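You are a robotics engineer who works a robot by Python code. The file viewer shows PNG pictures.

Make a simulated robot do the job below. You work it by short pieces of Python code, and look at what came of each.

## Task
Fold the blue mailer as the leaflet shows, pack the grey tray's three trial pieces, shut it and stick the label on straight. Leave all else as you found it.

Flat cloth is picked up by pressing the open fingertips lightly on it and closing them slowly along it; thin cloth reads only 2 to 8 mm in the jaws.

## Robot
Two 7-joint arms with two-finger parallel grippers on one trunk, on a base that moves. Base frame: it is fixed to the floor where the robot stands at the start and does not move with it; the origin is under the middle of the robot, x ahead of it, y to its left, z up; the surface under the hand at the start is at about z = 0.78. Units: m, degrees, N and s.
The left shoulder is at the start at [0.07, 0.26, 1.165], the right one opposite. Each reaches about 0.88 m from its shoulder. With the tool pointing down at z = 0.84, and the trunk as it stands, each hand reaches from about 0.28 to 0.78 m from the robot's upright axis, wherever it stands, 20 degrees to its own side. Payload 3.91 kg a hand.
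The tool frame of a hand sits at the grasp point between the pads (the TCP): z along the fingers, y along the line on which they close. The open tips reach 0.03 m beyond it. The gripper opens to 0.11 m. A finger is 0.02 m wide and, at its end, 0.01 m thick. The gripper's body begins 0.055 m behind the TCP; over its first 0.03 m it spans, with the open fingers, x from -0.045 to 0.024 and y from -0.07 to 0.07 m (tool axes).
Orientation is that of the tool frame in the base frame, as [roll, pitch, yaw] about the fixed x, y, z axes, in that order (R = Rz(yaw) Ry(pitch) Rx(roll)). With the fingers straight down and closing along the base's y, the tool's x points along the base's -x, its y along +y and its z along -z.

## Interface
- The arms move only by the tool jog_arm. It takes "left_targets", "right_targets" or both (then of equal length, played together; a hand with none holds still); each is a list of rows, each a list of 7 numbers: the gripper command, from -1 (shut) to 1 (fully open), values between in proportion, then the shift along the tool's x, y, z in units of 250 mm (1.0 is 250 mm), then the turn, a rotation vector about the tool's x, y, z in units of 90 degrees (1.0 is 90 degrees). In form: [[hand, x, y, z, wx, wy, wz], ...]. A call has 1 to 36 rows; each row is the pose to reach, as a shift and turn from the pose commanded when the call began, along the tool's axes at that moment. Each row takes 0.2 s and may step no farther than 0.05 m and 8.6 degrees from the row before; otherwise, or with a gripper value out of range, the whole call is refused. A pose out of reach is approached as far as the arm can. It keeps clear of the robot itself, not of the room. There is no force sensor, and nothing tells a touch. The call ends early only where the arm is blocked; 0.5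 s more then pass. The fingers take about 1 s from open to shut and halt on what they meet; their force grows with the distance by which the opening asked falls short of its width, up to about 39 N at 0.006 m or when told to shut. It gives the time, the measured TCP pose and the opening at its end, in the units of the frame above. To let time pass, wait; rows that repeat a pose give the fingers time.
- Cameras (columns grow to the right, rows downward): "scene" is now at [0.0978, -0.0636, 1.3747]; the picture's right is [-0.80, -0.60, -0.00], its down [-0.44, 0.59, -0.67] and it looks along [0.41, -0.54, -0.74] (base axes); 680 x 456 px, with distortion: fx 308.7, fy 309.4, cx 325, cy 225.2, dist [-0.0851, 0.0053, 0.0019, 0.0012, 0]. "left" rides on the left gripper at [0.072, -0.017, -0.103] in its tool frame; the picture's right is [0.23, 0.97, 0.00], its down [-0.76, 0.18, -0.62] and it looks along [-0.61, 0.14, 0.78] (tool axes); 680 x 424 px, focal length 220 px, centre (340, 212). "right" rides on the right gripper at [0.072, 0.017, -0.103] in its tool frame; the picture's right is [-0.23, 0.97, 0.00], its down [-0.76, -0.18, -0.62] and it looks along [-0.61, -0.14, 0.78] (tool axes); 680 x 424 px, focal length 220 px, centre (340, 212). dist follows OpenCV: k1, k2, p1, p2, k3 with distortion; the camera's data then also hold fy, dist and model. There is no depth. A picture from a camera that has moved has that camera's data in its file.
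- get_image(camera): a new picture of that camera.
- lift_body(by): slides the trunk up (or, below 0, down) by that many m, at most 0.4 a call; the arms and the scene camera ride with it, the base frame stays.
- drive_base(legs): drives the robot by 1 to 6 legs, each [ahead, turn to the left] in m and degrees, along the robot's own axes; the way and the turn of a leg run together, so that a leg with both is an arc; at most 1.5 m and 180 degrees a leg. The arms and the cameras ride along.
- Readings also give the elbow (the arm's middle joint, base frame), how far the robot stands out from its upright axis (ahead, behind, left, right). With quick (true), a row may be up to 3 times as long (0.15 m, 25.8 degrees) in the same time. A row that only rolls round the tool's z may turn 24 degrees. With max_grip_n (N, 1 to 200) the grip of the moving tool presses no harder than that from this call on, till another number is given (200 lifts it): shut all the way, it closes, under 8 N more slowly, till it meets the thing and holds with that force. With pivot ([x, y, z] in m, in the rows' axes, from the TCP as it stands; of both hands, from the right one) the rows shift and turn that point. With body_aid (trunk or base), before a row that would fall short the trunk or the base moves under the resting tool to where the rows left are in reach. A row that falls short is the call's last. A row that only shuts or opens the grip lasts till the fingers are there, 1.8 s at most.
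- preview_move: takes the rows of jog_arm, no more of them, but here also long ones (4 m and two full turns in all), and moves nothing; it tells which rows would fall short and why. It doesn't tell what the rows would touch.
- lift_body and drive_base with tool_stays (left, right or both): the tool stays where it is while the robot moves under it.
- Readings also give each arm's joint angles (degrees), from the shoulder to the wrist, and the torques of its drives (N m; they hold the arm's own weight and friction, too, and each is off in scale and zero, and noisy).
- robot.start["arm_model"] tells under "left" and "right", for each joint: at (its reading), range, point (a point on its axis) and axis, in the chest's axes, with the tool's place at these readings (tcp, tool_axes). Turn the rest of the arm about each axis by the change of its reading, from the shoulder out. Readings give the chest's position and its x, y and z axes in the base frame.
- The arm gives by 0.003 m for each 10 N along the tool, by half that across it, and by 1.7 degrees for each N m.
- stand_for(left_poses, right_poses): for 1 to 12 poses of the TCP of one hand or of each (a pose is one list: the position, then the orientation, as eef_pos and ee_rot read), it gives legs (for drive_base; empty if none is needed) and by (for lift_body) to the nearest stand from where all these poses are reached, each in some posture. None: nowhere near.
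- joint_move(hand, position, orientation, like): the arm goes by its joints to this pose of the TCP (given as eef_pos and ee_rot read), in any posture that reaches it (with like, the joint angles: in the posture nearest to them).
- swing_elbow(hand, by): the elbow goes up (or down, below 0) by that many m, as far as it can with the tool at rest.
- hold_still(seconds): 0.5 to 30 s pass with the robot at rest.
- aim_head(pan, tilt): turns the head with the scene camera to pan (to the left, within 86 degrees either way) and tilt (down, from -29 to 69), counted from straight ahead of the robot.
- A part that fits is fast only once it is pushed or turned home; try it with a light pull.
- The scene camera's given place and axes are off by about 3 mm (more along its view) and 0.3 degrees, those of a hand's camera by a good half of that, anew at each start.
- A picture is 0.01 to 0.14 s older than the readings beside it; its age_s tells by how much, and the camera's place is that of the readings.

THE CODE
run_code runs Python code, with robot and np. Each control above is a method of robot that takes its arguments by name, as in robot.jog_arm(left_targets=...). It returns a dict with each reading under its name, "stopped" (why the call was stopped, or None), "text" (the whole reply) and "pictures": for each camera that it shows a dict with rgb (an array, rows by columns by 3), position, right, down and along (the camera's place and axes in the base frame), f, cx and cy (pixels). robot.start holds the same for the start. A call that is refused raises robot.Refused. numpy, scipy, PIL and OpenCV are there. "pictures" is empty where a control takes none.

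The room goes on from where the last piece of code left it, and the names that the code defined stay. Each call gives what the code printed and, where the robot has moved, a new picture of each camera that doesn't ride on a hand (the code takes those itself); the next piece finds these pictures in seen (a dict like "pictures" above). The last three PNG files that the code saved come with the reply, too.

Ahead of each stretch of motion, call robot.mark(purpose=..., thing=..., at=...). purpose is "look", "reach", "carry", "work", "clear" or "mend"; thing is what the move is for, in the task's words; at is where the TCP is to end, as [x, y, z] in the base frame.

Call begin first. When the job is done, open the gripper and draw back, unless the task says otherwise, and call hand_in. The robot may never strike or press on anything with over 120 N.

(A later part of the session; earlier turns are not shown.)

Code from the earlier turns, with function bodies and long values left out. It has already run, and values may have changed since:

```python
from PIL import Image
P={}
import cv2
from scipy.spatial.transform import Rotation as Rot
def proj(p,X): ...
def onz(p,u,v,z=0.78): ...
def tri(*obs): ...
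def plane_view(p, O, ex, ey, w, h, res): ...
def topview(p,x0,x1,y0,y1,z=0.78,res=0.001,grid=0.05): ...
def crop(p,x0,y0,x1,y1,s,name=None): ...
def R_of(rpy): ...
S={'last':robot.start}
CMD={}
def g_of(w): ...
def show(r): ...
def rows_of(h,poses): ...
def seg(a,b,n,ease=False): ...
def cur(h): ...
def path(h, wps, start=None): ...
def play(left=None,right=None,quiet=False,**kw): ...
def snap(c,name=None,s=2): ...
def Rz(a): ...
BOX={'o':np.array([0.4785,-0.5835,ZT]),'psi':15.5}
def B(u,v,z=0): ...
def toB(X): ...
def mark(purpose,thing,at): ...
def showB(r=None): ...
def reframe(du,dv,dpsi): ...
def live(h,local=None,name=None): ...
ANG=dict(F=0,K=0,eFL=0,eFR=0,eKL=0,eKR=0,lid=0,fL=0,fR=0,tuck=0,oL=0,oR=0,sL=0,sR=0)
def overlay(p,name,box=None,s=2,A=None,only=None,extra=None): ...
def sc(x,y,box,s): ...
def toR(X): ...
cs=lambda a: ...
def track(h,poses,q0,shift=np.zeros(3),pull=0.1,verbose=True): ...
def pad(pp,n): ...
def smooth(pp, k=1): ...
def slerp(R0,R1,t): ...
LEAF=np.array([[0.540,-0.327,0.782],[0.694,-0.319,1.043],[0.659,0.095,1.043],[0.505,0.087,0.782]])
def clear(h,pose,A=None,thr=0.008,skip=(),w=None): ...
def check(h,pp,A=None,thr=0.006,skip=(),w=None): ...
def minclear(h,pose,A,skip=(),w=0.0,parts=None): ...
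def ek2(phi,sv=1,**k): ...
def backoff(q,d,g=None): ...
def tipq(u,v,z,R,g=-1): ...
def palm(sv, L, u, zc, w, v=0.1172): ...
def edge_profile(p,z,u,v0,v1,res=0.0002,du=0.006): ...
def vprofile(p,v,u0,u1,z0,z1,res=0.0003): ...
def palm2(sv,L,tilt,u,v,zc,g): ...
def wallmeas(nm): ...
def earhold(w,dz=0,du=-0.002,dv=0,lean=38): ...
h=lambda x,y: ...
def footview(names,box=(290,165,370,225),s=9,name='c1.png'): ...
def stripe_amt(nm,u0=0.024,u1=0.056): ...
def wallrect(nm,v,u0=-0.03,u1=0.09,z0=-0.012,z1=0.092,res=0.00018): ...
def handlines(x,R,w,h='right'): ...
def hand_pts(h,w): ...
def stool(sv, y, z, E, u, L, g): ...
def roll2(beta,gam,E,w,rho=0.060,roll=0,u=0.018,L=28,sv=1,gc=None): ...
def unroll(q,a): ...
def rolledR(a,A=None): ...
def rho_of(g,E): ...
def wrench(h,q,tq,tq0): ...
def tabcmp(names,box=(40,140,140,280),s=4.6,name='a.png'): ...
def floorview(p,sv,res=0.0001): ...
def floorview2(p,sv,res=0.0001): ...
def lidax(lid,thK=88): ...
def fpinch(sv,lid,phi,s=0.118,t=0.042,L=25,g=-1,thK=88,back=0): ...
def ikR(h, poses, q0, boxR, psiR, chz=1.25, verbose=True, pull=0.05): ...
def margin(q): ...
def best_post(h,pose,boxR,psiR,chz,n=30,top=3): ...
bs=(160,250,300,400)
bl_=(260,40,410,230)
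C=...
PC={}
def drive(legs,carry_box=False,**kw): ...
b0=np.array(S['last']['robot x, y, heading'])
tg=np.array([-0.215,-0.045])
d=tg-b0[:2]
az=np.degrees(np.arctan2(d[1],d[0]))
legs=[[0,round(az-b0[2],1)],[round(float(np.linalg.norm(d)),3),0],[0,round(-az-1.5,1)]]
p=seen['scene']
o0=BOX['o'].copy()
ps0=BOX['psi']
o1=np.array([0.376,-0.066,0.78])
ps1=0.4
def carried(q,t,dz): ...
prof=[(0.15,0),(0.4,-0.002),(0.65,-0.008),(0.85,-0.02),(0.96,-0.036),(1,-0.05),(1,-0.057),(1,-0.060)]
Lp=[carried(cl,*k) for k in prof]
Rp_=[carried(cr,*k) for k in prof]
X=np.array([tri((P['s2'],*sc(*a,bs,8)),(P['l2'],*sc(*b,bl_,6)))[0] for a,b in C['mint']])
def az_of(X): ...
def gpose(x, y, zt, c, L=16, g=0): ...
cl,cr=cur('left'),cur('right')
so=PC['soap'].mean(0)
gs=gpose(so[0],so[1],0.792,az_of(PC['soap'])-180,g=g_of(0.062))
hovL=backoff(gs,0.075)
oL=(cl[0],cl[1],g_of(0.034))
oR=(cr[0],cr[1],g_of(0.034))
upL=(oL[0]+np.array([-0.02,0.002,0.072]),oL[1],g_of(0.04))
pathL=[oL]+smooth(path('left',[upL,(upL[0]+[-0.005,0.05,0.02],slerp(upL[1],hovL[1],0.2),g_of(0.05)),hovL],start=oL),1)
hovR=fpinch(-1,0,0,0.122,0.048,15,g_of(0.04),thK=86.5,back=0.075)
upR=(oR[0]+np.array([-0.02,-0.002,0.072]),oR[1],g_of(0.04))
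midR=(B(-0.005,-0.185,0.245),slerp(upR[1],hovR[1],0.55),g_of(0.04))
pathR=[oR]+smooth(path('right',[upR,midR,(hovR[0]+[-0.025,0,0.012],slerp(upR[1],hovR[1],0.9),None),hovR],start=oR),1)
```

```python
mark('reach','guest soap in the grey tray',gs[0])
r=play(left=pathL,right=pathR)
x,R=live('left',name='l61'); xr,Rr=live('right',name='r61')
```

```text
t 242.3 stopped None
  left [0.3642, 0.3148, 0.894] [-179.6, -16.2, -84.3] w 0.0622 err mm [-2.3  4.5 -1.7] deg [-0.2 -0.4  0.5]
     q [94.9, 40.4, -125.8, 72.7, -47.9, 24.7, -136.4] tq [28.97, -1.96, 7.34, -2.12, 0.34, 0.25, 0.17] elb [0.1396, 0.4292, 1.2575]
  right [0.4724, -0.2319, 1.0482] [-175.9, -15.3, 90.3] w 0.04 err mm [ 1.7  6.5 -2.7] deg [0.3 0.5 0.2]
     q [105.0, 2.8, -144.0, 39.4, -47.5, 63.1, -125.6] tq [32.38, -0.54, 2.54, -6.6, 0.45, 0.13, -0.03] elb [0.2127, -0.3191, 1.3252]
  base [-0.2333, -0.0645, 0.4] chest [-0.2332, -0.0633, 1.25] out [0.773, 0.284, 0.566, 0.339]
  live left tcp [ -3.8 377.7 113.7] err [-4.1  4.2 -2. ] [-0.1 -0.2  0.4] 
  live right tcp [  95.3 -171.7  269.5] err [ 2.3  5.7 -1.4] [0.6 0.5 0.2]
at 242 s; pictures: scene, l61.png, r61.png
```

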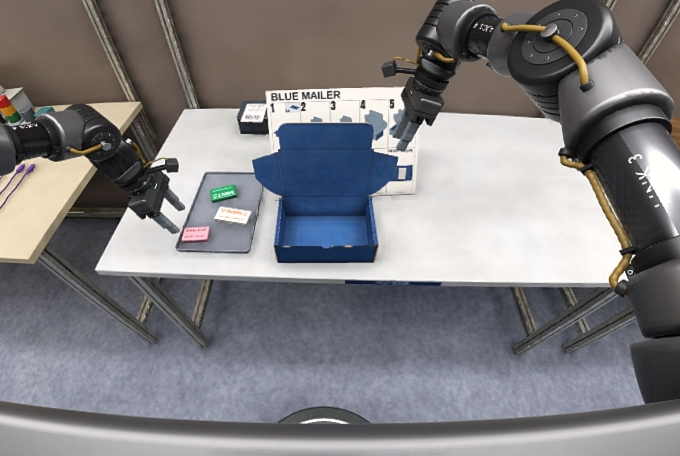

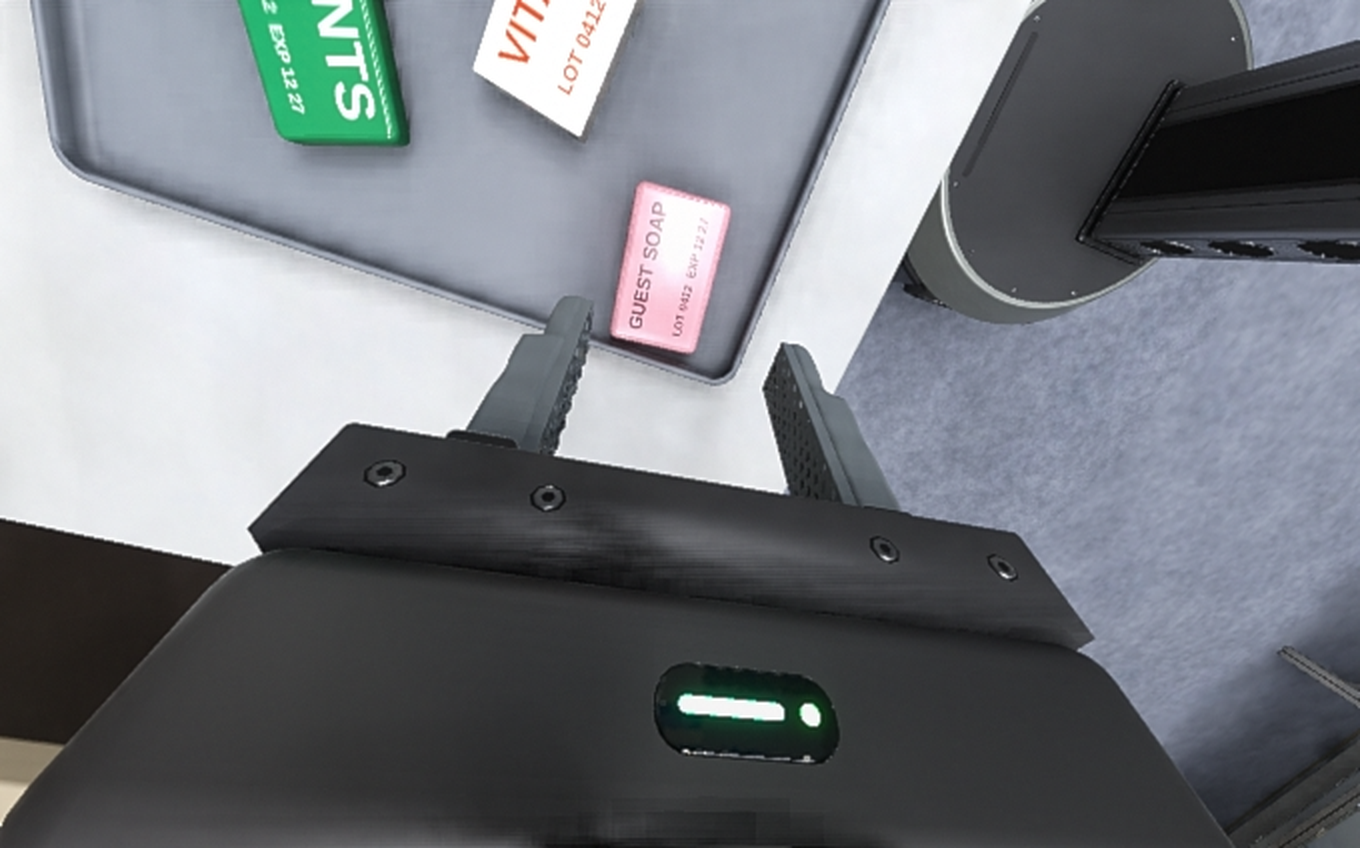

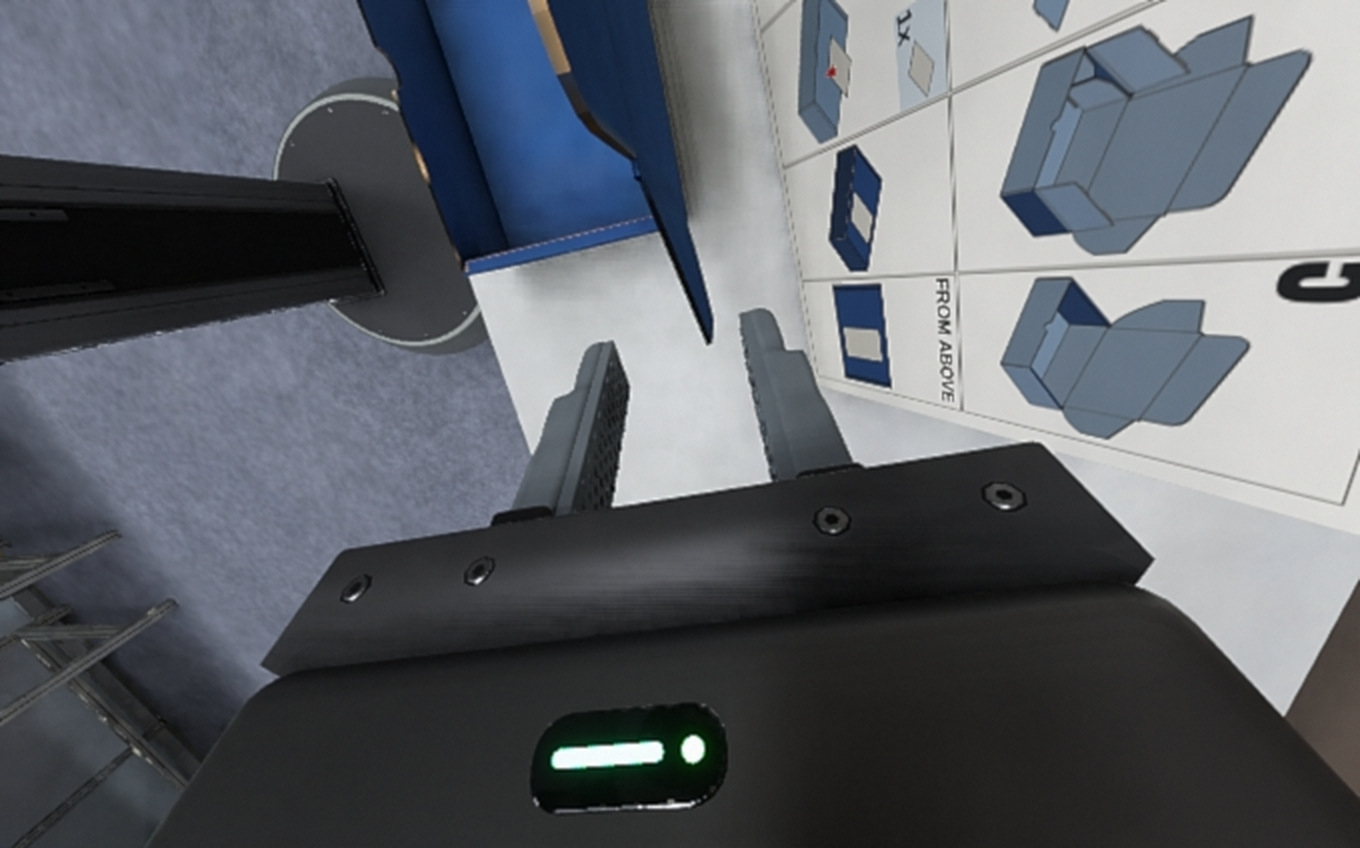

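```python
P['s61']=seen['scene']
for h_,(xx,RR) in (('left',(x,R)),('right',(xr,Rr))):
    pm=np.array(S['last'][h_+'_eef_pos']); CMD[h_]=((xx+pm)/2,slerp(RR,R_of(S['last'][h_+'_ee_rot']),0.5))
ims=[topview(P[n],0.30,0.60,0.12,0.35,z=0.806,res=0.0005) for n in ('l61','l60','s61')]
Image.fromarray(np.hstack(ims)).save('a.png')
bl=np.array([0.505,0.087,0.78]); br=np.array([0.540,-0.327,0.78]); tl=np.array([0.659,0.095,1.043])
ex=(br-bl)/np.linalg.norm(br-bl); ey=(bl-tl)/np.linalg.norm(bl-tl)
O=tl+0.22*ex+0.15*ey
Image.fromarray(np.vstack([plane_view(P[n],O,ex,ey,0.21,0.15,0.0002) for n in ('r61',)])).save('b.png')
crop(P['r61'],405,130,465,205,14,'c.png')
```

```text
at 242 s; pictures: a.png, b.png, c.png
```

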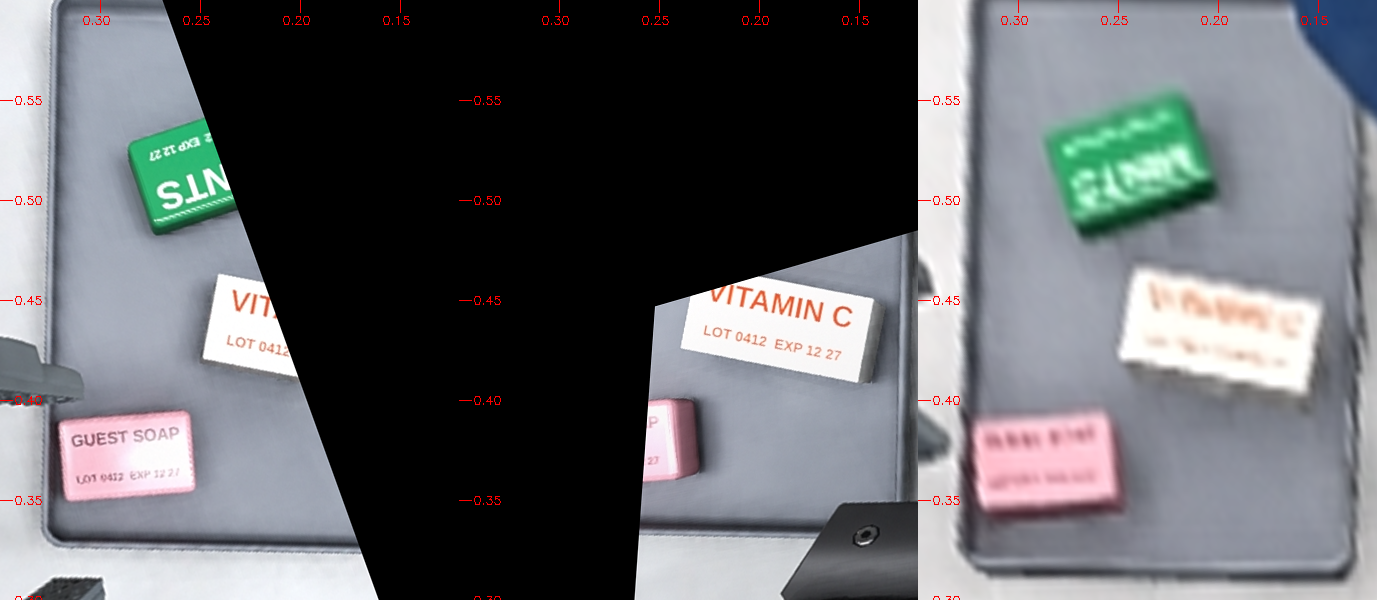

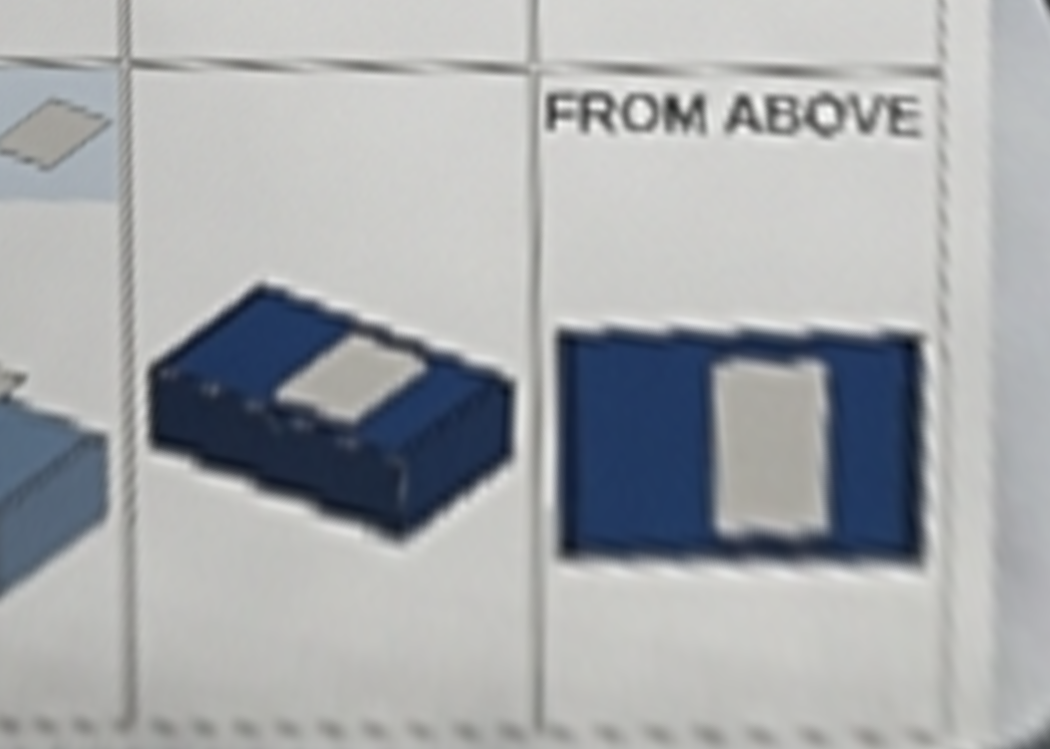

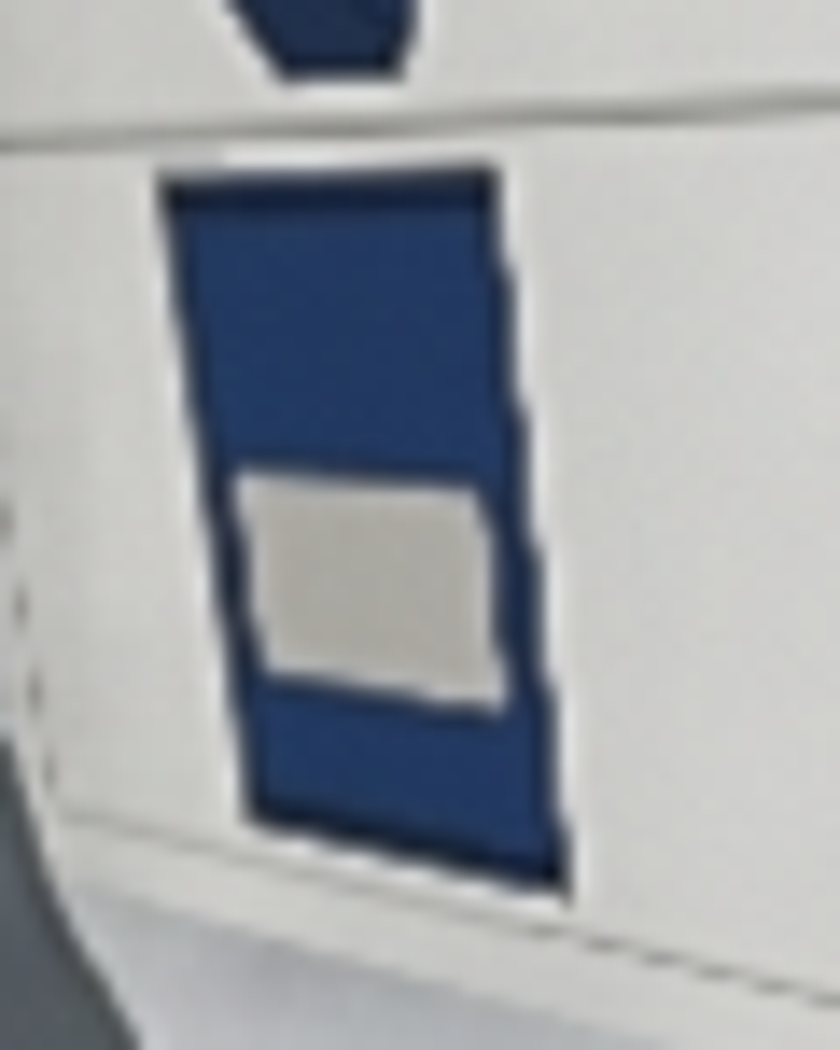

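```python
print(np.round(P['l60']['position'],3),np.round(P['l61']['position'],3))
print('vit FL',tri((P['l60'],*h(62,100)),(P['l61'],*h(583,138))))
print('soap 27 end',tri((P['l60'],*h(29,293)),(P['l61'],*h(706,218))))
print('vit L of LOT',tri((P['l60'],*h(109,87)),(P['l61'],*h(573,95))))
print('vit FL with s2',tri((P['s2'],*sc(470,686,bs,8)),(P['l61'],*h(583,138))))
print('vit FL with s2/l60',tri((P['s2'],*sc(470,686,bs,8)),(P['l60'],*h(62,100))))
print('vit FR with s2/l60',tri((P['s2'],*sc(808,786,bs,8)),(P['l60'],*h(393,245))))
for z in (0.80,0.805,0.81):
    print(z,'FR top',np.round(onz(P['l60'],*h(393,245),z),4))
for z in (0.782,0.785,0.79):
    print(z,'FR bottom',np.round(onz(P['l60'],*h(414,249),z),4))
```

```text
[0.402 0.071 0.963] [0.383 0.276 1.012]
vit FL (array([0.42443368, 0.24769238, 0.79731624]), [array([1.61, 6.38]), array([-3.94, -1.56])])
soap 27 end (array([0.36581331, 0.25985206, 0.79760866]), [array([0.19, 4.78]), array([-3.28, -0.86])])
vit L of LOT (array([0.43130205, 0.23478345, 0.79800857]), [array([1.46, 6.08]), array([-3.84, -1.69])])
vit FL with s2 (array([0.41982706, 0.24878734, 0.80899139]), [array([-0.3 ,  0.34]), array([-0.82, -1.  ])])
vit FL with s2/l60 (array([0.42914267, 0.25579543, 0.79086009]), [array([0.05, 0.25]), array([-1.02, -1.04])])
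vit FR with s2/l60 (array([0.41021293, 0.15920099, 0.79225419]), [array([0.63, 0.62]), array([-2.65, -1.93])])
0.8 FR top [0.409  0.1535 0.8   ]
0.805 FR top [0.4088 0.1509 0.805 ]
0.81 FR top [0.4086 0.1484 0.81  ]
0.782 FR bottom [0.4102 0.1554 0.782 ]
0.785 FR bottom [0.41  0.154 0.785]
0.79 FR bottom [0.4098 0.1517 0.79  ]
at 242 s; pictures: none, as the robot has not moved
```

```python
def rect_from(p,mask_fn,z,x0,x1,y0,y1,res=0.00025,name=None):
    im=topview(p,x0,x1,y0,y1,z=z,res=res,grid=0)
    m=mask_fn(im.astype(int)).astype(np.uint8); m=cv2.morphologyEx(m,cv2.MORPH_CLOSE,np.ones((15,15),np.uint8))
    cn=max(cv2.findContours(m,cv2.RETR_EXTERNAL,cv2.CHAIN_APPROX_NONE)[0],key=cv2.contourArea)
    rc=cv2.minAreaRect(cn); bp=cv2.boxPoints(rc); X=np.c_[x1-bp[:,1]*res,y1-bp[:,0]*res]
    e=[X[1]-X[0],X[2]-X[1]]; e.sort(key=lambda v:-np.linalg.norm(v)); a=np.degrees(np.arctan2(e[0][1],e[0][0]))%180
    if name:
        im=im.copy(); cv2.polylines(im,[np.round(bp).astype(np.int32)],True,(255,255,0),1); Image.fromarray(im).save(name)
    print('centre',np.round(X.mean(0),4),'size',np.round([np.linalg.norm(v) for v in e],4),'az',round(a,1)); return X.mean(0),a,np.linalg.norm(e[1])
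pink=lambda im:(im[...,0]-im[...,1]>22)
cS,aS,wS=rect_from(P['l61'],pink,0.801,0.32,0.42,0.23,0.34,name='a.png')
print('rim',np.round(onz(P['l61'],*h(768,305),0.795),4),np.round(onz(P['l61'],*h(775,308),0.795),4))
gs=gpose(cS[0]+0.0005,cS[1],0.7885,aS-180,g=g_of(0.053))
print(np.round(gs[0],4),np.round(gs[0]+0.03*gs[1][:,2],4))
# placing poses in the box
def ppose(v,u=0.006,zt=0.0085,g=-1): 
    q=B(u,v,0); return gpose(q[0],q[1],0.78+zt,BOX['psi'],g=g)
for v in (-0.063,0,0.063): print(v,clear('left',ppose(v),thr=0.012,w=0.054))
```

```text
centre [0.3721 0.2871] size [0.069  0.0432] az 94.5
rim [0.3208 0.2858 0.795 ] [0.317 0.286 0.795]
[0.3722 0.2924 0.8201] [0.3728 0.2841 0.7913]
-0.063 ['f+/table 9', 'f+/base 7', 'f+/iR 7', 'f-/table 9', 'f-/base 7', 'body/oR 9', 'body/iR 9']
0 ['f+/table 9', 'f+/base 7', 'f-/table 9', 'f-/base 7']
0.063 ['f+/table 9', 'f+/base 7', 'f-/table 9', 'f-/base 7', 'f-/iL 7', 'body/oL 9', 'body/iL 9']
at 242 s; pictures: a.png
```

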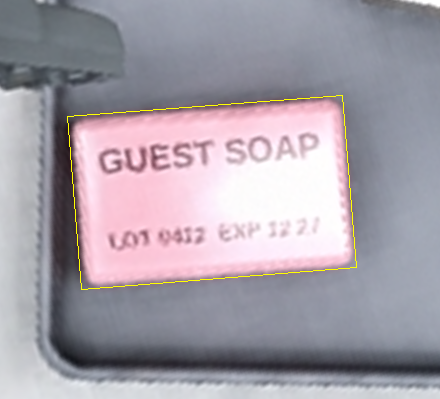

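```python
mark('reach','guest soap in the grey tray',gs[0])
c0=cur('left')
mid=backoff(gs,0.035,g_of(0.054))
r=play(left=seg(c0,mid,2)+seg(mid,gs,3,True),quiet=True)
x,R=live('left',[0,0,0.03],name='l62'); print(np.round(x+R@[0,0,0.03],4))
r=play(left=[(gs[0],gs[1],-1)],max_grip_n=20)
snap('left','l63')
```

```text
live left tcp [  4.7 354.   40.5] err [-0.9 -1.3  0.4] [0.3 0.3 0.1] ('pt', array([  5.1, 345.9,  11.6]))
[0.3718 0.283  0.7916]
t 244.7 stopped None
  left [0.3713, 0.2895, 0.8201] [179.7, -15.9, -85.5] w 0.0434 err mm [-0.9 -2.9  0. ] deg [ 0.1  0.3 -0. ]
     q [85.5, 33.9, -126.0, 63.3, -42.6, 24.9, -137.6] tq [29.48, 0.83, 6.73, -1.78, 0.3, 0.24, 0.11] elb [0.1578, 0.3914, 1.2021]
  right [0.4728, -0.2327, 1.0471] [-175.9, -15.3, 90.3] w 0.04 err mm [ 0.2 -0.4 -1.8] deg [-0.1 -0.  -0. ]
     q [104.9, 2.9, -143.8, 39.6, -47.6, 62.7, -125.5] tq [33.09, 0.27, 2.55, -5.9, 0.32, 0.05, -0.16] elb [0.213, -0.3176, 1.3215]
  base [-0.2332, -0.0645, 0.4] chest [-0.2327, -0.0631, 1.25] out [0.773, 0.284, 0.53, 0.339]
at 245 s; pictures: scene, l62.png, l63.png
```

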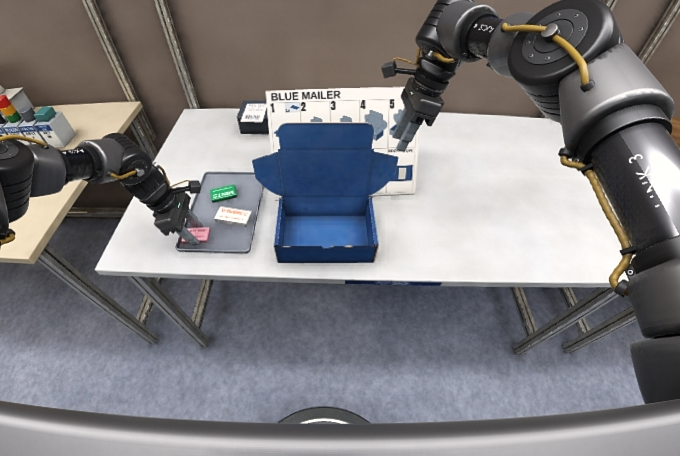

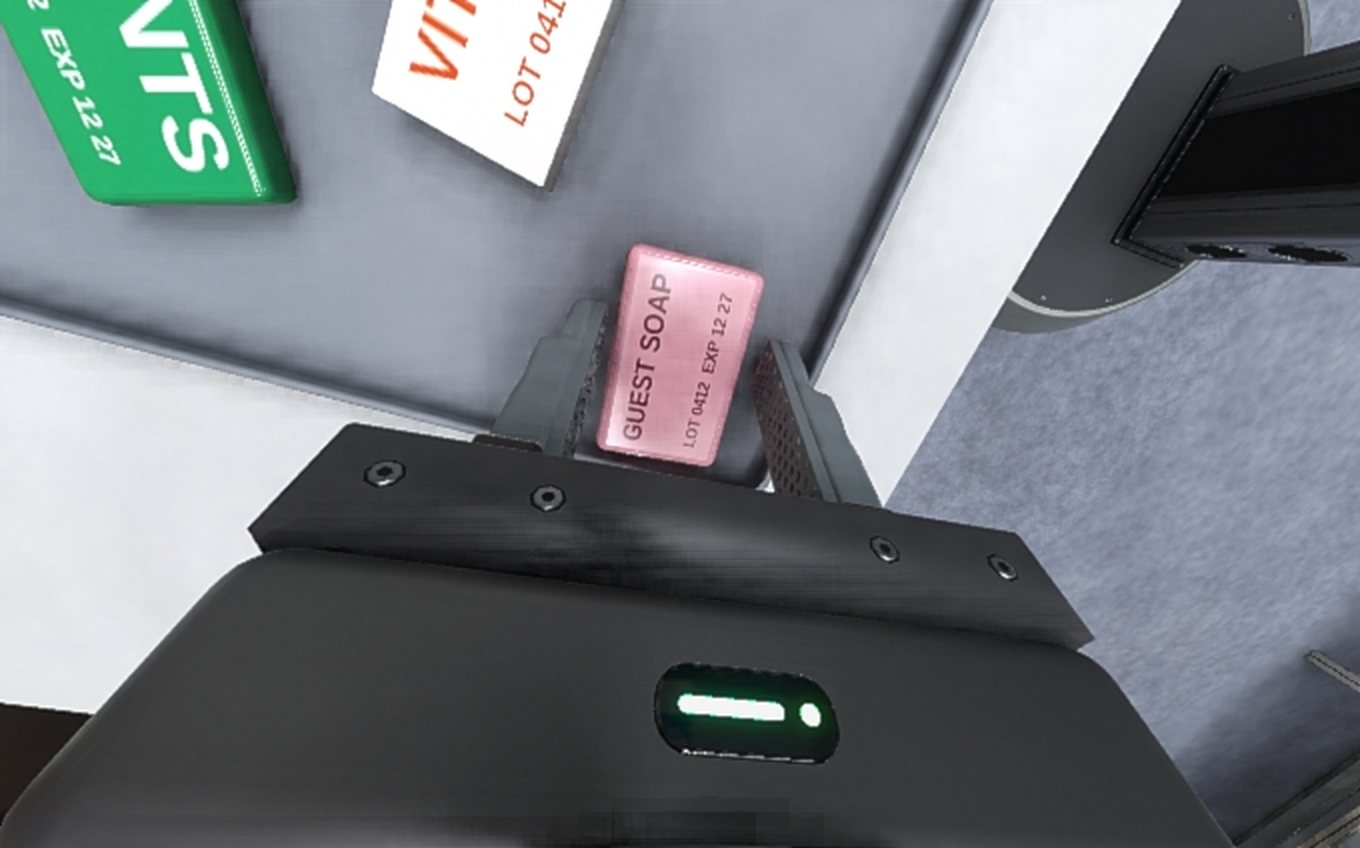

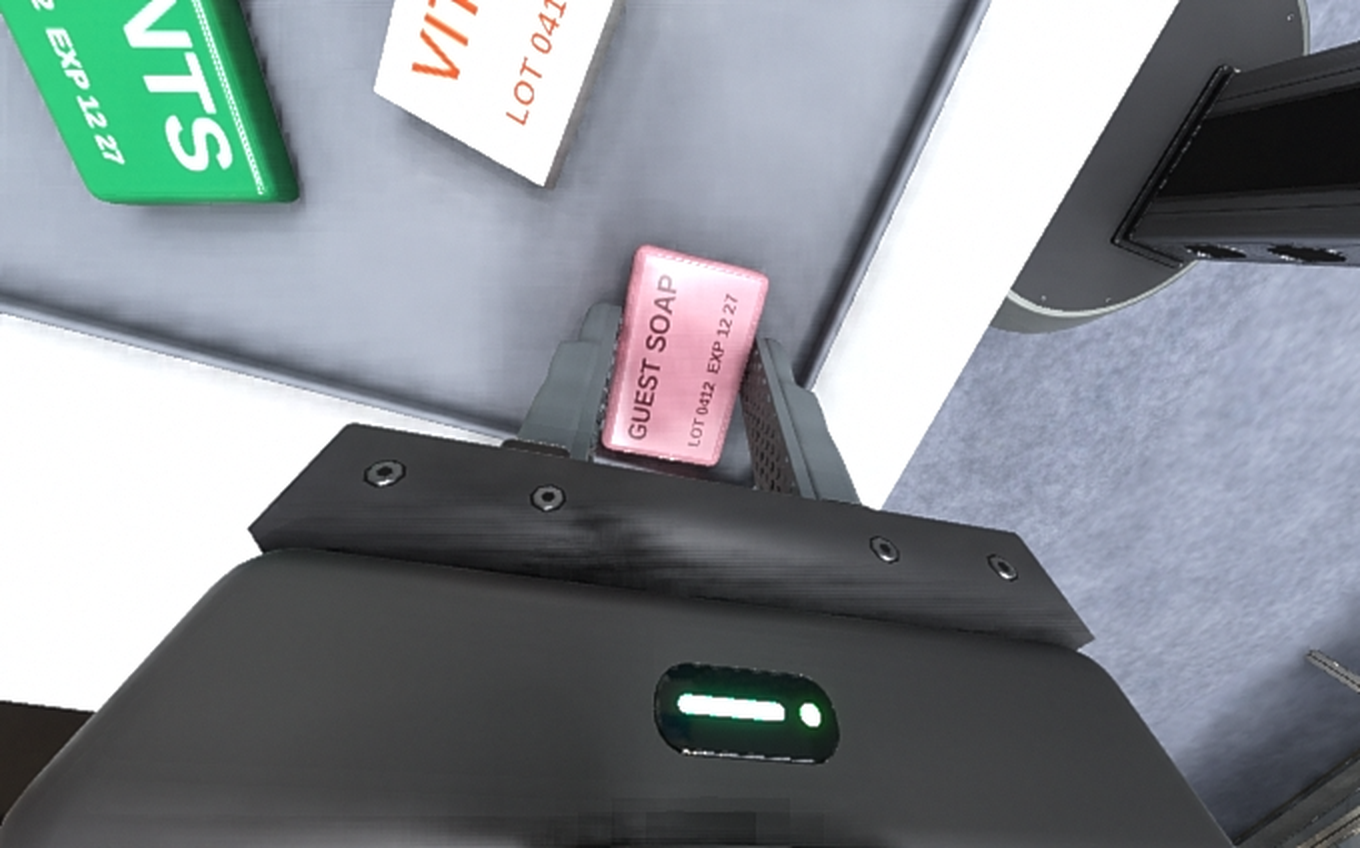

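```python
print('vit FL',tri((P['l62'],*h(544,186)),(P['l61'],*h(583,138))),'vit BL',tri((P['l62'],*h(372,90)),(P['l61'],*h(473,70))))
def arc(a,b,n,zc,bow=np.zeros(3),gl=None,r0=0.1,r1=0.85):
    # smooth over-the-top transfer: cubic in position with vertical ends
    p0,p3=a[0],b[0]; p1=np.array([*(p0[:2]+0.08*(p3-p0)[:2]),zc])+bow; p2=np.array([*(p3[:2]-0.08*(p3-p0)[:2]),zc])+bow
    T=np.linspace(0,1,200); X=((1-T)**3)[:,None]*p0+(3*T*(1-T)**2)[:,None]*p1+(3*T*T*(1-T))[:,None]*p2+(T**3)[:,None]*p3
    s=np.r_[0,np.cumsum(np.linalg.norm(np.diff(X,axis=0),axis=1))]; s/=s[-1]; out=[]
    for i in range(1,n+1):
        t=i/n; t=0.6*t+0.4*(3*t*t-2*t**3); k=np.clip((t-r0)/(r1-r0),0,1)
        out.append((np.array([np.interp(t,s,X[:,j]) for j in range(3)]),slerp(a[1],b[1],k),a[2]+(b[2]-a[2])*k if gl is None else gl))
    return out
def steps(a,pp):
    pp=[a]+list(pp); return (round(max(np.linalg.norm(x[0]-y[0]) for x,y in zip(pp,pp[1:])),3),round(max(np.degrees(Rot.from_matrix(x[1]@y[1].T).magnitude()) for x,y in zip(pp,pp[1:])),1))
c0=cur('left'); pl=ppose(-0.063,zt=0.0075); hv=backoff(pl,0.085)
pp=arc(c0,hv,14,0.985,bow=np.array([-0.02,0,0]),r0=0.1,r1=0.95)
print(steps(c0,pp)); print(np.round([toB(q[0]+0.03*q[1][:,2]) for q in pp],3).T)
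check('left',pp,thr=0.015,w=0.045)
print(robot.preview_move(left_targets=rows_of('left',pp+[pl]))['text'])
```

```text
vit FL (array([0.42095404, 0.2481634 , 0.80393236]), [array([1.72, 1.44]), array([-1.09, -1.04])]) vit BL (array([0.46352411, 0.24050267, 0.8056128 ]), [array([0.78, 1.52]), array([-0.38, -0.99])])
(np.float64(0.042), np.float64(8.7))
[[ 0.003 -0.001 -0.004 -0.008 -0.011 -0.014 -0.016 -0.018 -0.02  -0.021
  -0.021 -0.02  -0.018 -0.014]
 [ 0.34   0.326  0.304  0.274  0.239  0.201  0.16   0.119  0.079  0.041
   0.006 -0.025 -0.049 -0.063]
 [ 0.034  0.059  0.083  0.105  0.122  0.134  0.143  0.147  0.147  0.144
   0.137  0.126  0.111  0.092]]
every row is in reach
at 245 s; pictures: scene
```

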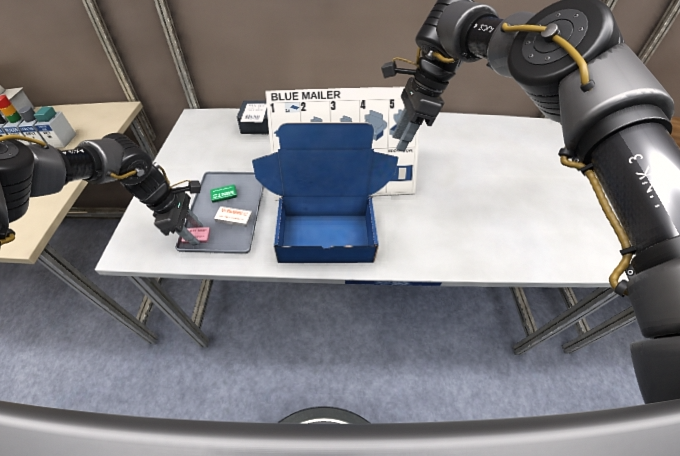

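```python
pp=arc(c0,hv,15,0.975,bow=np.array([-0.02,0,0]),r0=0.08,r1=0.97); print(steps(c0,pp))
mark('carry','guest soap into the mailer',pl[0])
r=play(left=pp)
x,R=live('left',[0,0,0.03]); P['l64']=P['last_left']
overlay(P['l64'],'a.png',None,2)
```

```text
(np.float64(0.039), np.float64(7.8))
t 248.5 stopped None
  left [0.353, -0.1284, 0.9003] [180.0, -15.9, 1.4] w 0.0434 err mm [ 0.4 -1.9 -0.5] deg [-0.   0.1  0.2]
     q [85.5, -14.4, -104.9, 57.4, -71.5, -11.5, -16.8] tq [29.3, -1.85, 7.63, -1.52, 0.09, -0.43, 0.12] elb [0.1931, 0.0795, 1.2147]
  right [0.4728, -0.2334, 1.0463] [-175.9, -15.3, 90.3] w 0.04 err mm [ 0.2 -1.1 -2.6] deg [-0.1 -0.  -0. ]
     q [105.0, 2.9, -143.8, 39.6, -47.6, 62.7, -125.5] tq [33.06, -0.47, 2.34, -6.79, 0.42, 0.02, -0.15] elb [0.213, -0.3176, 1.3215]
  base [-0.2333, -0.0645, 0.4] chest [-0.2322, -0.063, 1.2499] out [0.773, 0.284, 0.329, 0.339]
  live left tcp [-21.1 -65.8 120.2] err [ 1.6 -2.8 -0.6] [-0.   0.3 -0. ] ('pt', array([-13. , -65.8,  91.4]))
at 249 s; pictures: scene, a.png
```

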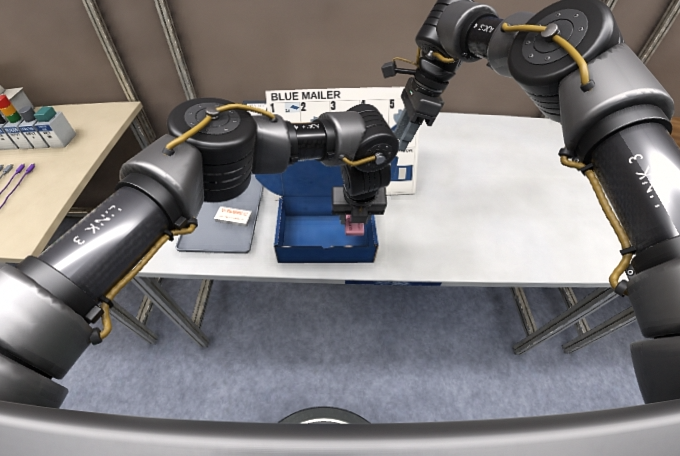

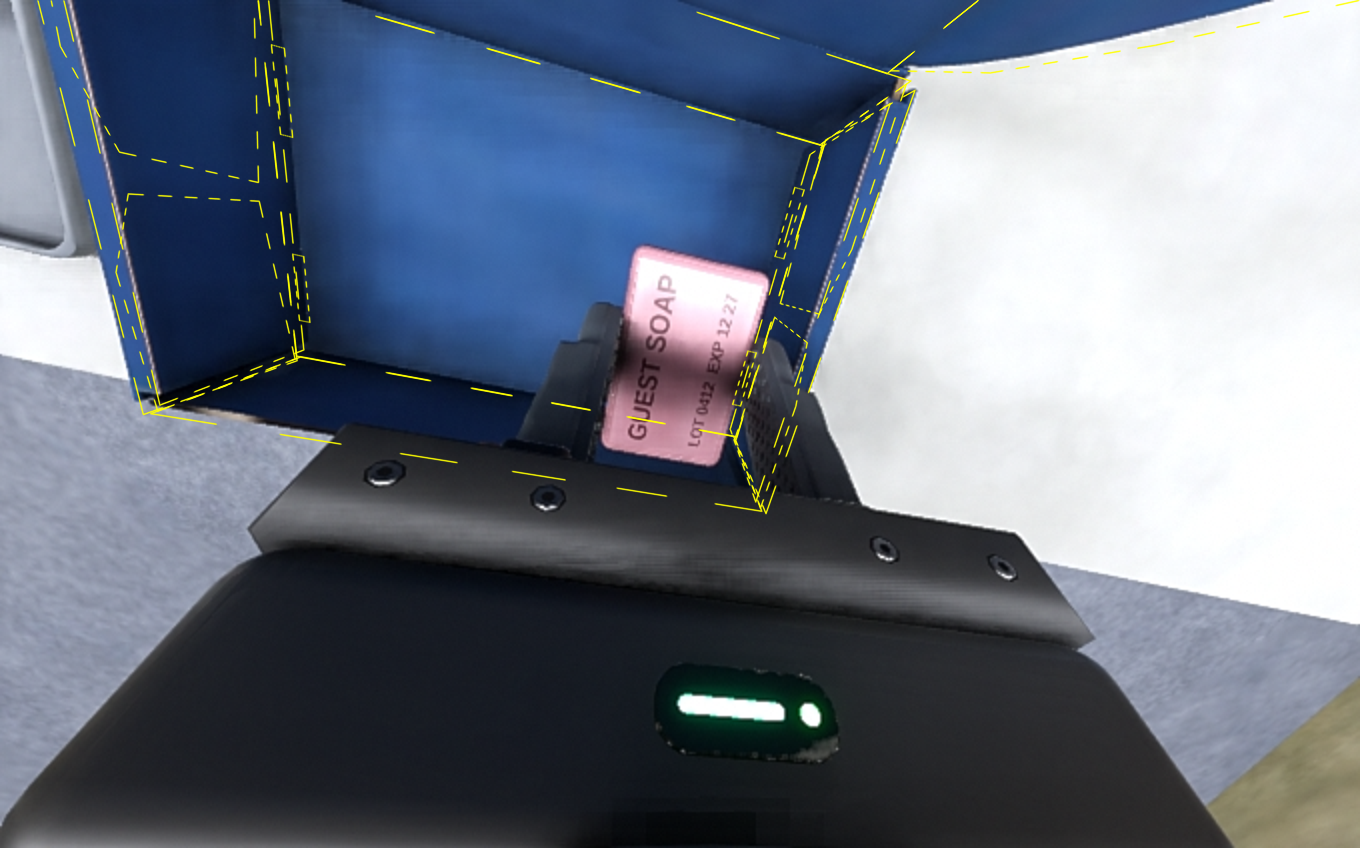

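```python
ANG['fL']=0
for L_ in (16,22,26):
    gv=gpose(0.434,0.200,0.7885,-100.3,L=L_,g=g_of(0.056)); print(L_,minclear('left',gv,None,skip=(),w=0.056,parts=('cam','body','wrist')),minclear('left',backoff(gv,0.06),None,w=0.056,parts=('cam','body','wrist')))
gv=gpose(0.434,0.200,0.7885,-100.3,L=16,g=g_of(0.058)); hvv=backoff(gv,0.06)
pl=ppose(-0.061,zt=0.0075); op=(pl[0],pl[1],g_of(0.053)); up=backoff(op,0.075)
pp=seg(op,up,3)+arc(up,hvv,15,0.955,bow=np.array([-0.04,0,0]),r0=0.0,r1=0.9)
print(steps(op,pp)); print(np.round([toB(q[0]+0.03*q[1][:,2]) for q in pp],3).T)
check('left',pp,thr=0.018)
```

```text
16 (np.float64(0.018445338286428546), 'cam/fL') (np.float64(0.03838019994403067), 'cam/fL')
22 (np.float64(0.033881258084227435), 'cam/fL') (np.float64(0.0599411792574322), 'cam/fL')
26 (np.float64(0.04454360930883548), 'cam/fL') (np.float64(0.07420694182465654), 'cam/fL')
(np.float64(0.031), np.float64(9.0))
[[ 0.002 -0.005 -0.012 -0.017 -0.02  -0.019 -0.017 -0.013 -0.008 -0.002
   0.005  0.013  0.021  0.03   0.04   0.049  0.059  0.068]
 [-0.061 -0.061 -0.061 -0.051 -0.034 -0.012  0.013  0.04   0.068  0.098
   0.127  0.156  0.184  0.211  0.234  0.253  0.267  0.275]
 [ 0.034  0.058  0.082  0.095  0.107  0.115  0.121  0.126  0.128  0.129
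   0.128  0.125  0.12   0.114  0.105  0.095  0.082  0.069]]
  row 0 ['f+/eFR 15', 'f+/eKR 15', 'f+/oR 15', 'f+/iR 9']
  row 1 ['f+/eFR 17', 'f+/oR 16', 'f+/iR 9']
  row 2 ['f+/iR 17']
at 249 s; pictures: none, as the robot has not moved
```

```python
c0=cur('left')
r=play(left=seg(c0,pl,5,True),quiet=True)
x,R=live('left',[0,0,0.03],name='l65')
pp=[op]+seg(op,up,3)+arc(up,hvv,16,0.955,bow=np.array([-0.04,0,0]),r0=0.0,r1=0.92); print(steps(op,pp))
mark('reach','vitamin C box in the grey tray',gv[0])
r=play(left=pp)
x,R=live('left',[0,0,0.03],name='l66')
white=lambda im:(im.min(2)>225)|(im[...,0]-im[...,2]>25)
cV,aV,wV=rect_from(P['l66'],white,0.802,0.39,0.485,0.14,0.265,name='a.png')
```

```text
live left tcp [ -1.8 -63.2  40. ] err [-2.5 -2.2  0.9] [-0.1  0.3  0. ] ('pt', array([  6.3, -63.2,  11.1]))
(np.float64(0.029), np.float64(8.3))
t 254.8 stopped None
  left [0.4353, 0.219, 0.8783] [179.7, -16.3, -100.4] w 0.0574 err mm [-2.6 -2.5  0.5] deg [-0.2  0.3 -0.2]
     q [90.1, 16.5, -136.0, 44.6, -44.0, 45.1, -146.4] tq [34.56, 0.53, 4.52, -4.05, 0.15, 0.36, 0.18] elb [0.2037, 0.287, 1.2239]
  right [0.4727, -0.2332, 1.0465] [-175.9, -15.3, 90.3] w 0.04 err mm [ 0.1 -0.9 -2.4] deg [-0.1 -0.  -0. ]
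     q [105.2, 2.8, -143.9, 39.6, -47.6, 63.0, -125.5] tq [32.52, -0.33, 2.16, -6.53, 0.41, 0.19, -0.1] elb [0.21, -0.3202, 1.3187]
  base [-0.2332, -0.0645, 0.4] chest [-0.2324, -0.0642, 1.2476] out [0.773, 0.284, 0.426, 0.339]
  live left tcp [ 66.6 280.6  97.6] err [-3.3 -2.4 -0.2] [-0.1  0.3 -0.2] ('pt', array([ 64.7, 272.5,  68.8]))
centre [0.4362 0.1959] size [0.0928 0.0437] az 79.2
at 255 s; pictures: scene, l65.png, l66.png, a.png
```

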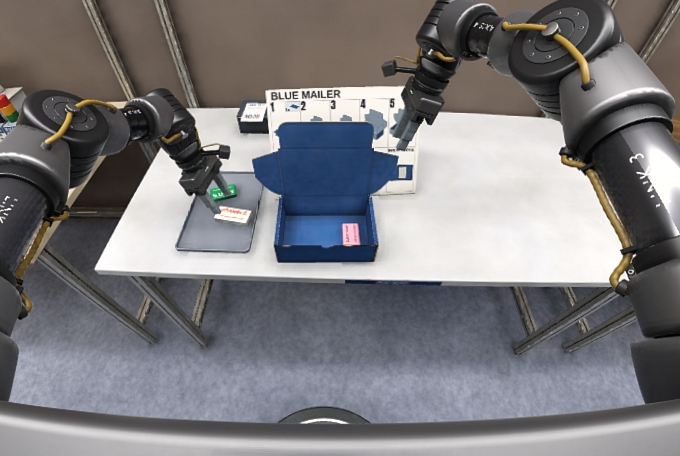

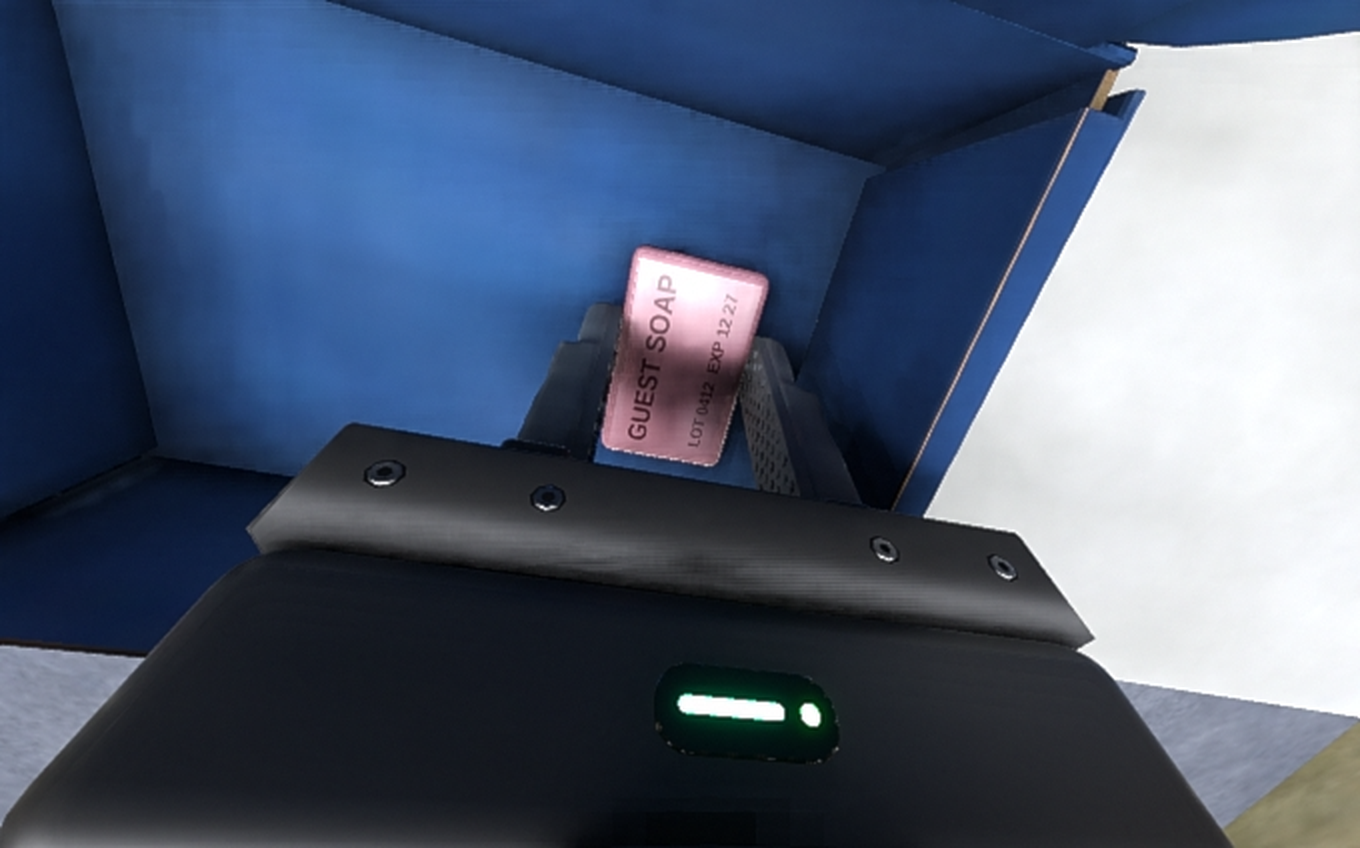

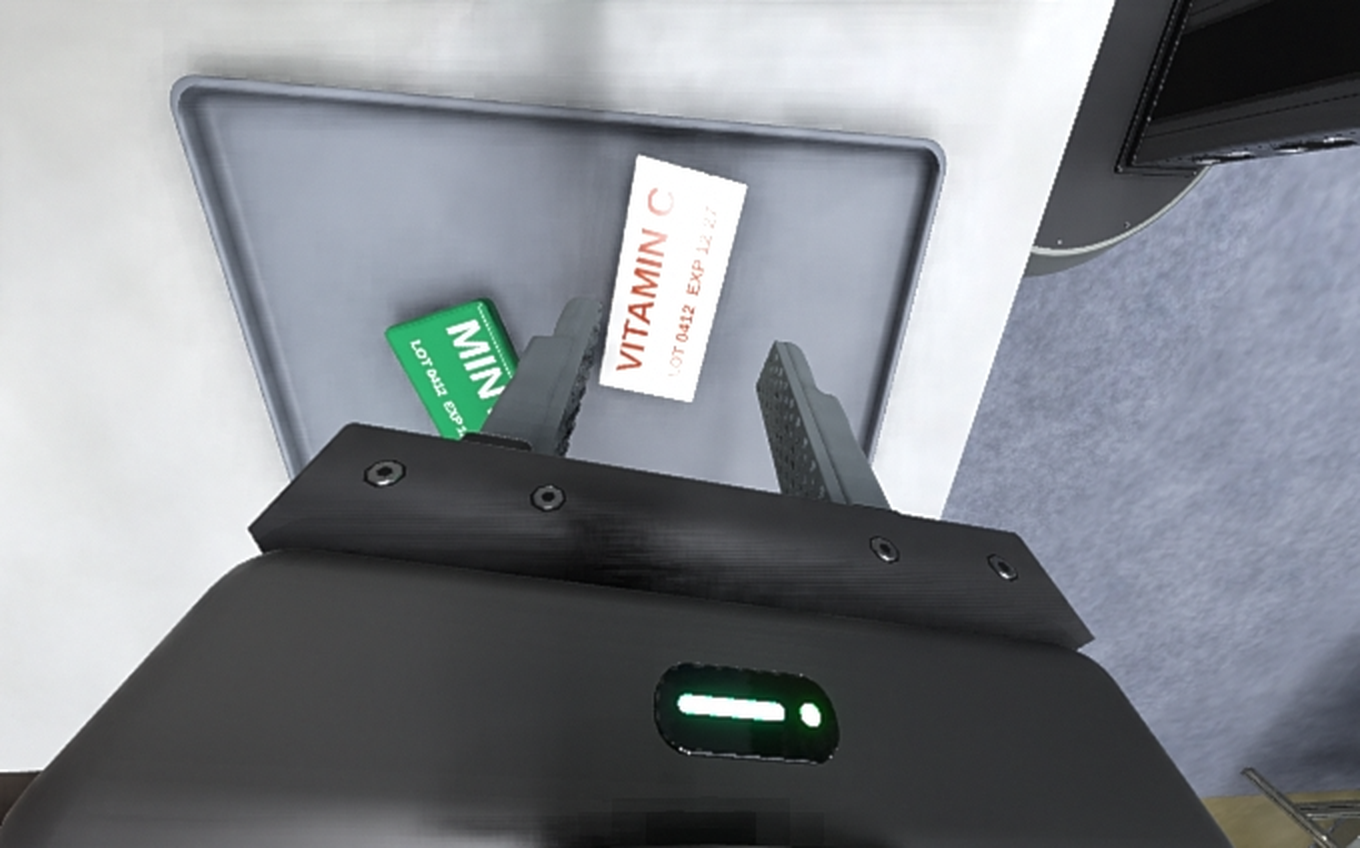

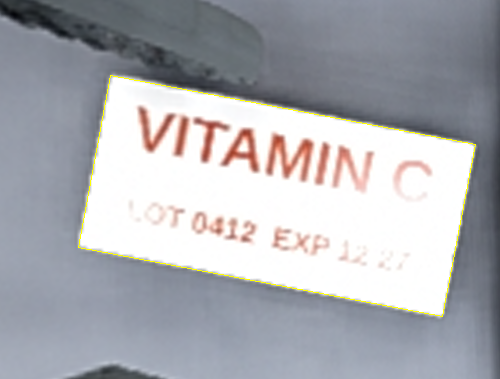

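```python
CMD['left']=(CMD['left'][0]+[-0.002,-0.002,0],CMD['left'][1])
mc=[onz(P['l66'],*h(*a),0.802) for a in ((383,326),(487,296))]+[onz(P['l62'],*h(*a),0.802) for a in ((95,203),(268,203))]+[onz(P['l61'],*h(*a),0.802) for a in ((283,143),(397,145))]
print(np.round(mc,4))
cM=(mc[0]+mc[1]+mc[4]+mc[5])/4; d=(mc[4]+mc[5]-mc[0]-mc[1]); aM=np.degrees(np.arctan2(d[1],d[0])); print(cM,aM)
gv=gpose(cV[0],cV[1]+0.001,0.7885,aV-180,g=g_of(0.057))
gm=gpose(cM[0],cM[1],0.7885,aM-180,L=16,g=g_of(0.06)); hm=backoff(gm,0.06)
print(robot.preview_move(left_targets=rows_of('left',[hm,gm]))['text'])
track('left',[hm,gm],S['last']['left_joint angles'])
print(minclear('left',gm,None,w=0.06,parts=('cam','body','wrist')))
```

```text
[[0.5549 0.2136 0.802 ]
 [0.511  0.2001 0.802 ]
 [0.5303 0.2862 0.802 ]
 [0.4899 0.2734 0.802 ]
 [0.5297 0.288  0.802 ]
 [0.4888 0.2746 0.802 ]]
[0.52110909 0.24406312 0.802     ] 107.6298141472243
left hand would fall short: row 1, 2 (row 1: joint 3 at its end (1 is at the shoulder); short by 0.035 m and 10.0 degrees; the last pose is in reach with the trunk moved by -0.15 m; with body_aid the robot looks for a place from which the rows are in reach)
    [  78    7 -147    5  -31   67 -117] 0.024
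    [  73    6 -147    5  -22   63 -109] 0.04
(np.float64(0.0849562581965495), 'body/table')
at 255 s; pictures: scene
```

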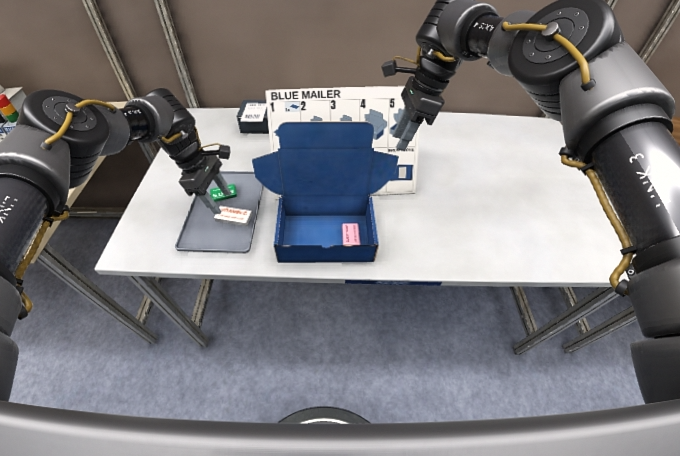

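```python
gm=gpose(cM[0],cM[1],0.7885,aM-90,L=28,g=g_of(0.092)); hm=backoff(gm,0.06)
print(robot.preview_move(left_targets=rows_of('left',[hm,gm]))['text'])
def ppose2(u,v,c,L,zt=0.0075,g=-1):
    q=B(u,v,0); return gpose(q[0],q[1],0.78+zt,BOX['psi']+c,L=L,g=g)
pv_=ppose2(-0.020,0.036,-90,16); pm_=ppose2(0.037,0.036,0,28)
print(clear('left',pv_,thr=0.014,w=0.056)); print(clear('left',pm_,thr=0.014,w=0.086)); print(clear('left',gm,thr=0.03))
track('left',[gv,pv_,hm,gm,pm_],S['last']['left_joint angles'])
for nm,X in hand_pts('left',0.056).items():
    Xb=(pv_[0]+X@pv_[1].T-BOX['o'])@Rz(BOX['psi']); print(nm,np.round(Xb.min(0),3),np.round(Xb.max(0),3))
```

```text
every row is in reach
['f+/table 8', 'f+/base 6', 'f+/F 12', 'f-/table 8', 'f-/base 6', 'body/F 8']
['f+/table 7', 'f+/base 6', 'f-/table 7', 'f-/base 6']
['f+/table 8', 'f-/table 8']
    [  82   11 -138   34  -39   47 -146] 0.0
    [  79    6 -109   64  -54    7 -120] 0.0
    [ 75  25 -86  60 -60 -31 -47] 0.0
    [ 70  19 -85  40 -49 -26 -62] 0.0
    [ 65   4 -82  65 -62 -47 -45] 0.0
f+ [-0.065  0.023  0.008] [-0.048  0.066  0.095]
f- [0.008 0.023 0.008] [0.025 0.066 0.095]
body [-0.08   0.033  0.084] [0.04  0.11  0.157]
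cam [-0.023 -0.027  0.146] [0.021 0.054 0.203]
wrist [-0.078  0.036  0.149] [0.038 0.155 0.274]
at 255 s; pictures: scene
```

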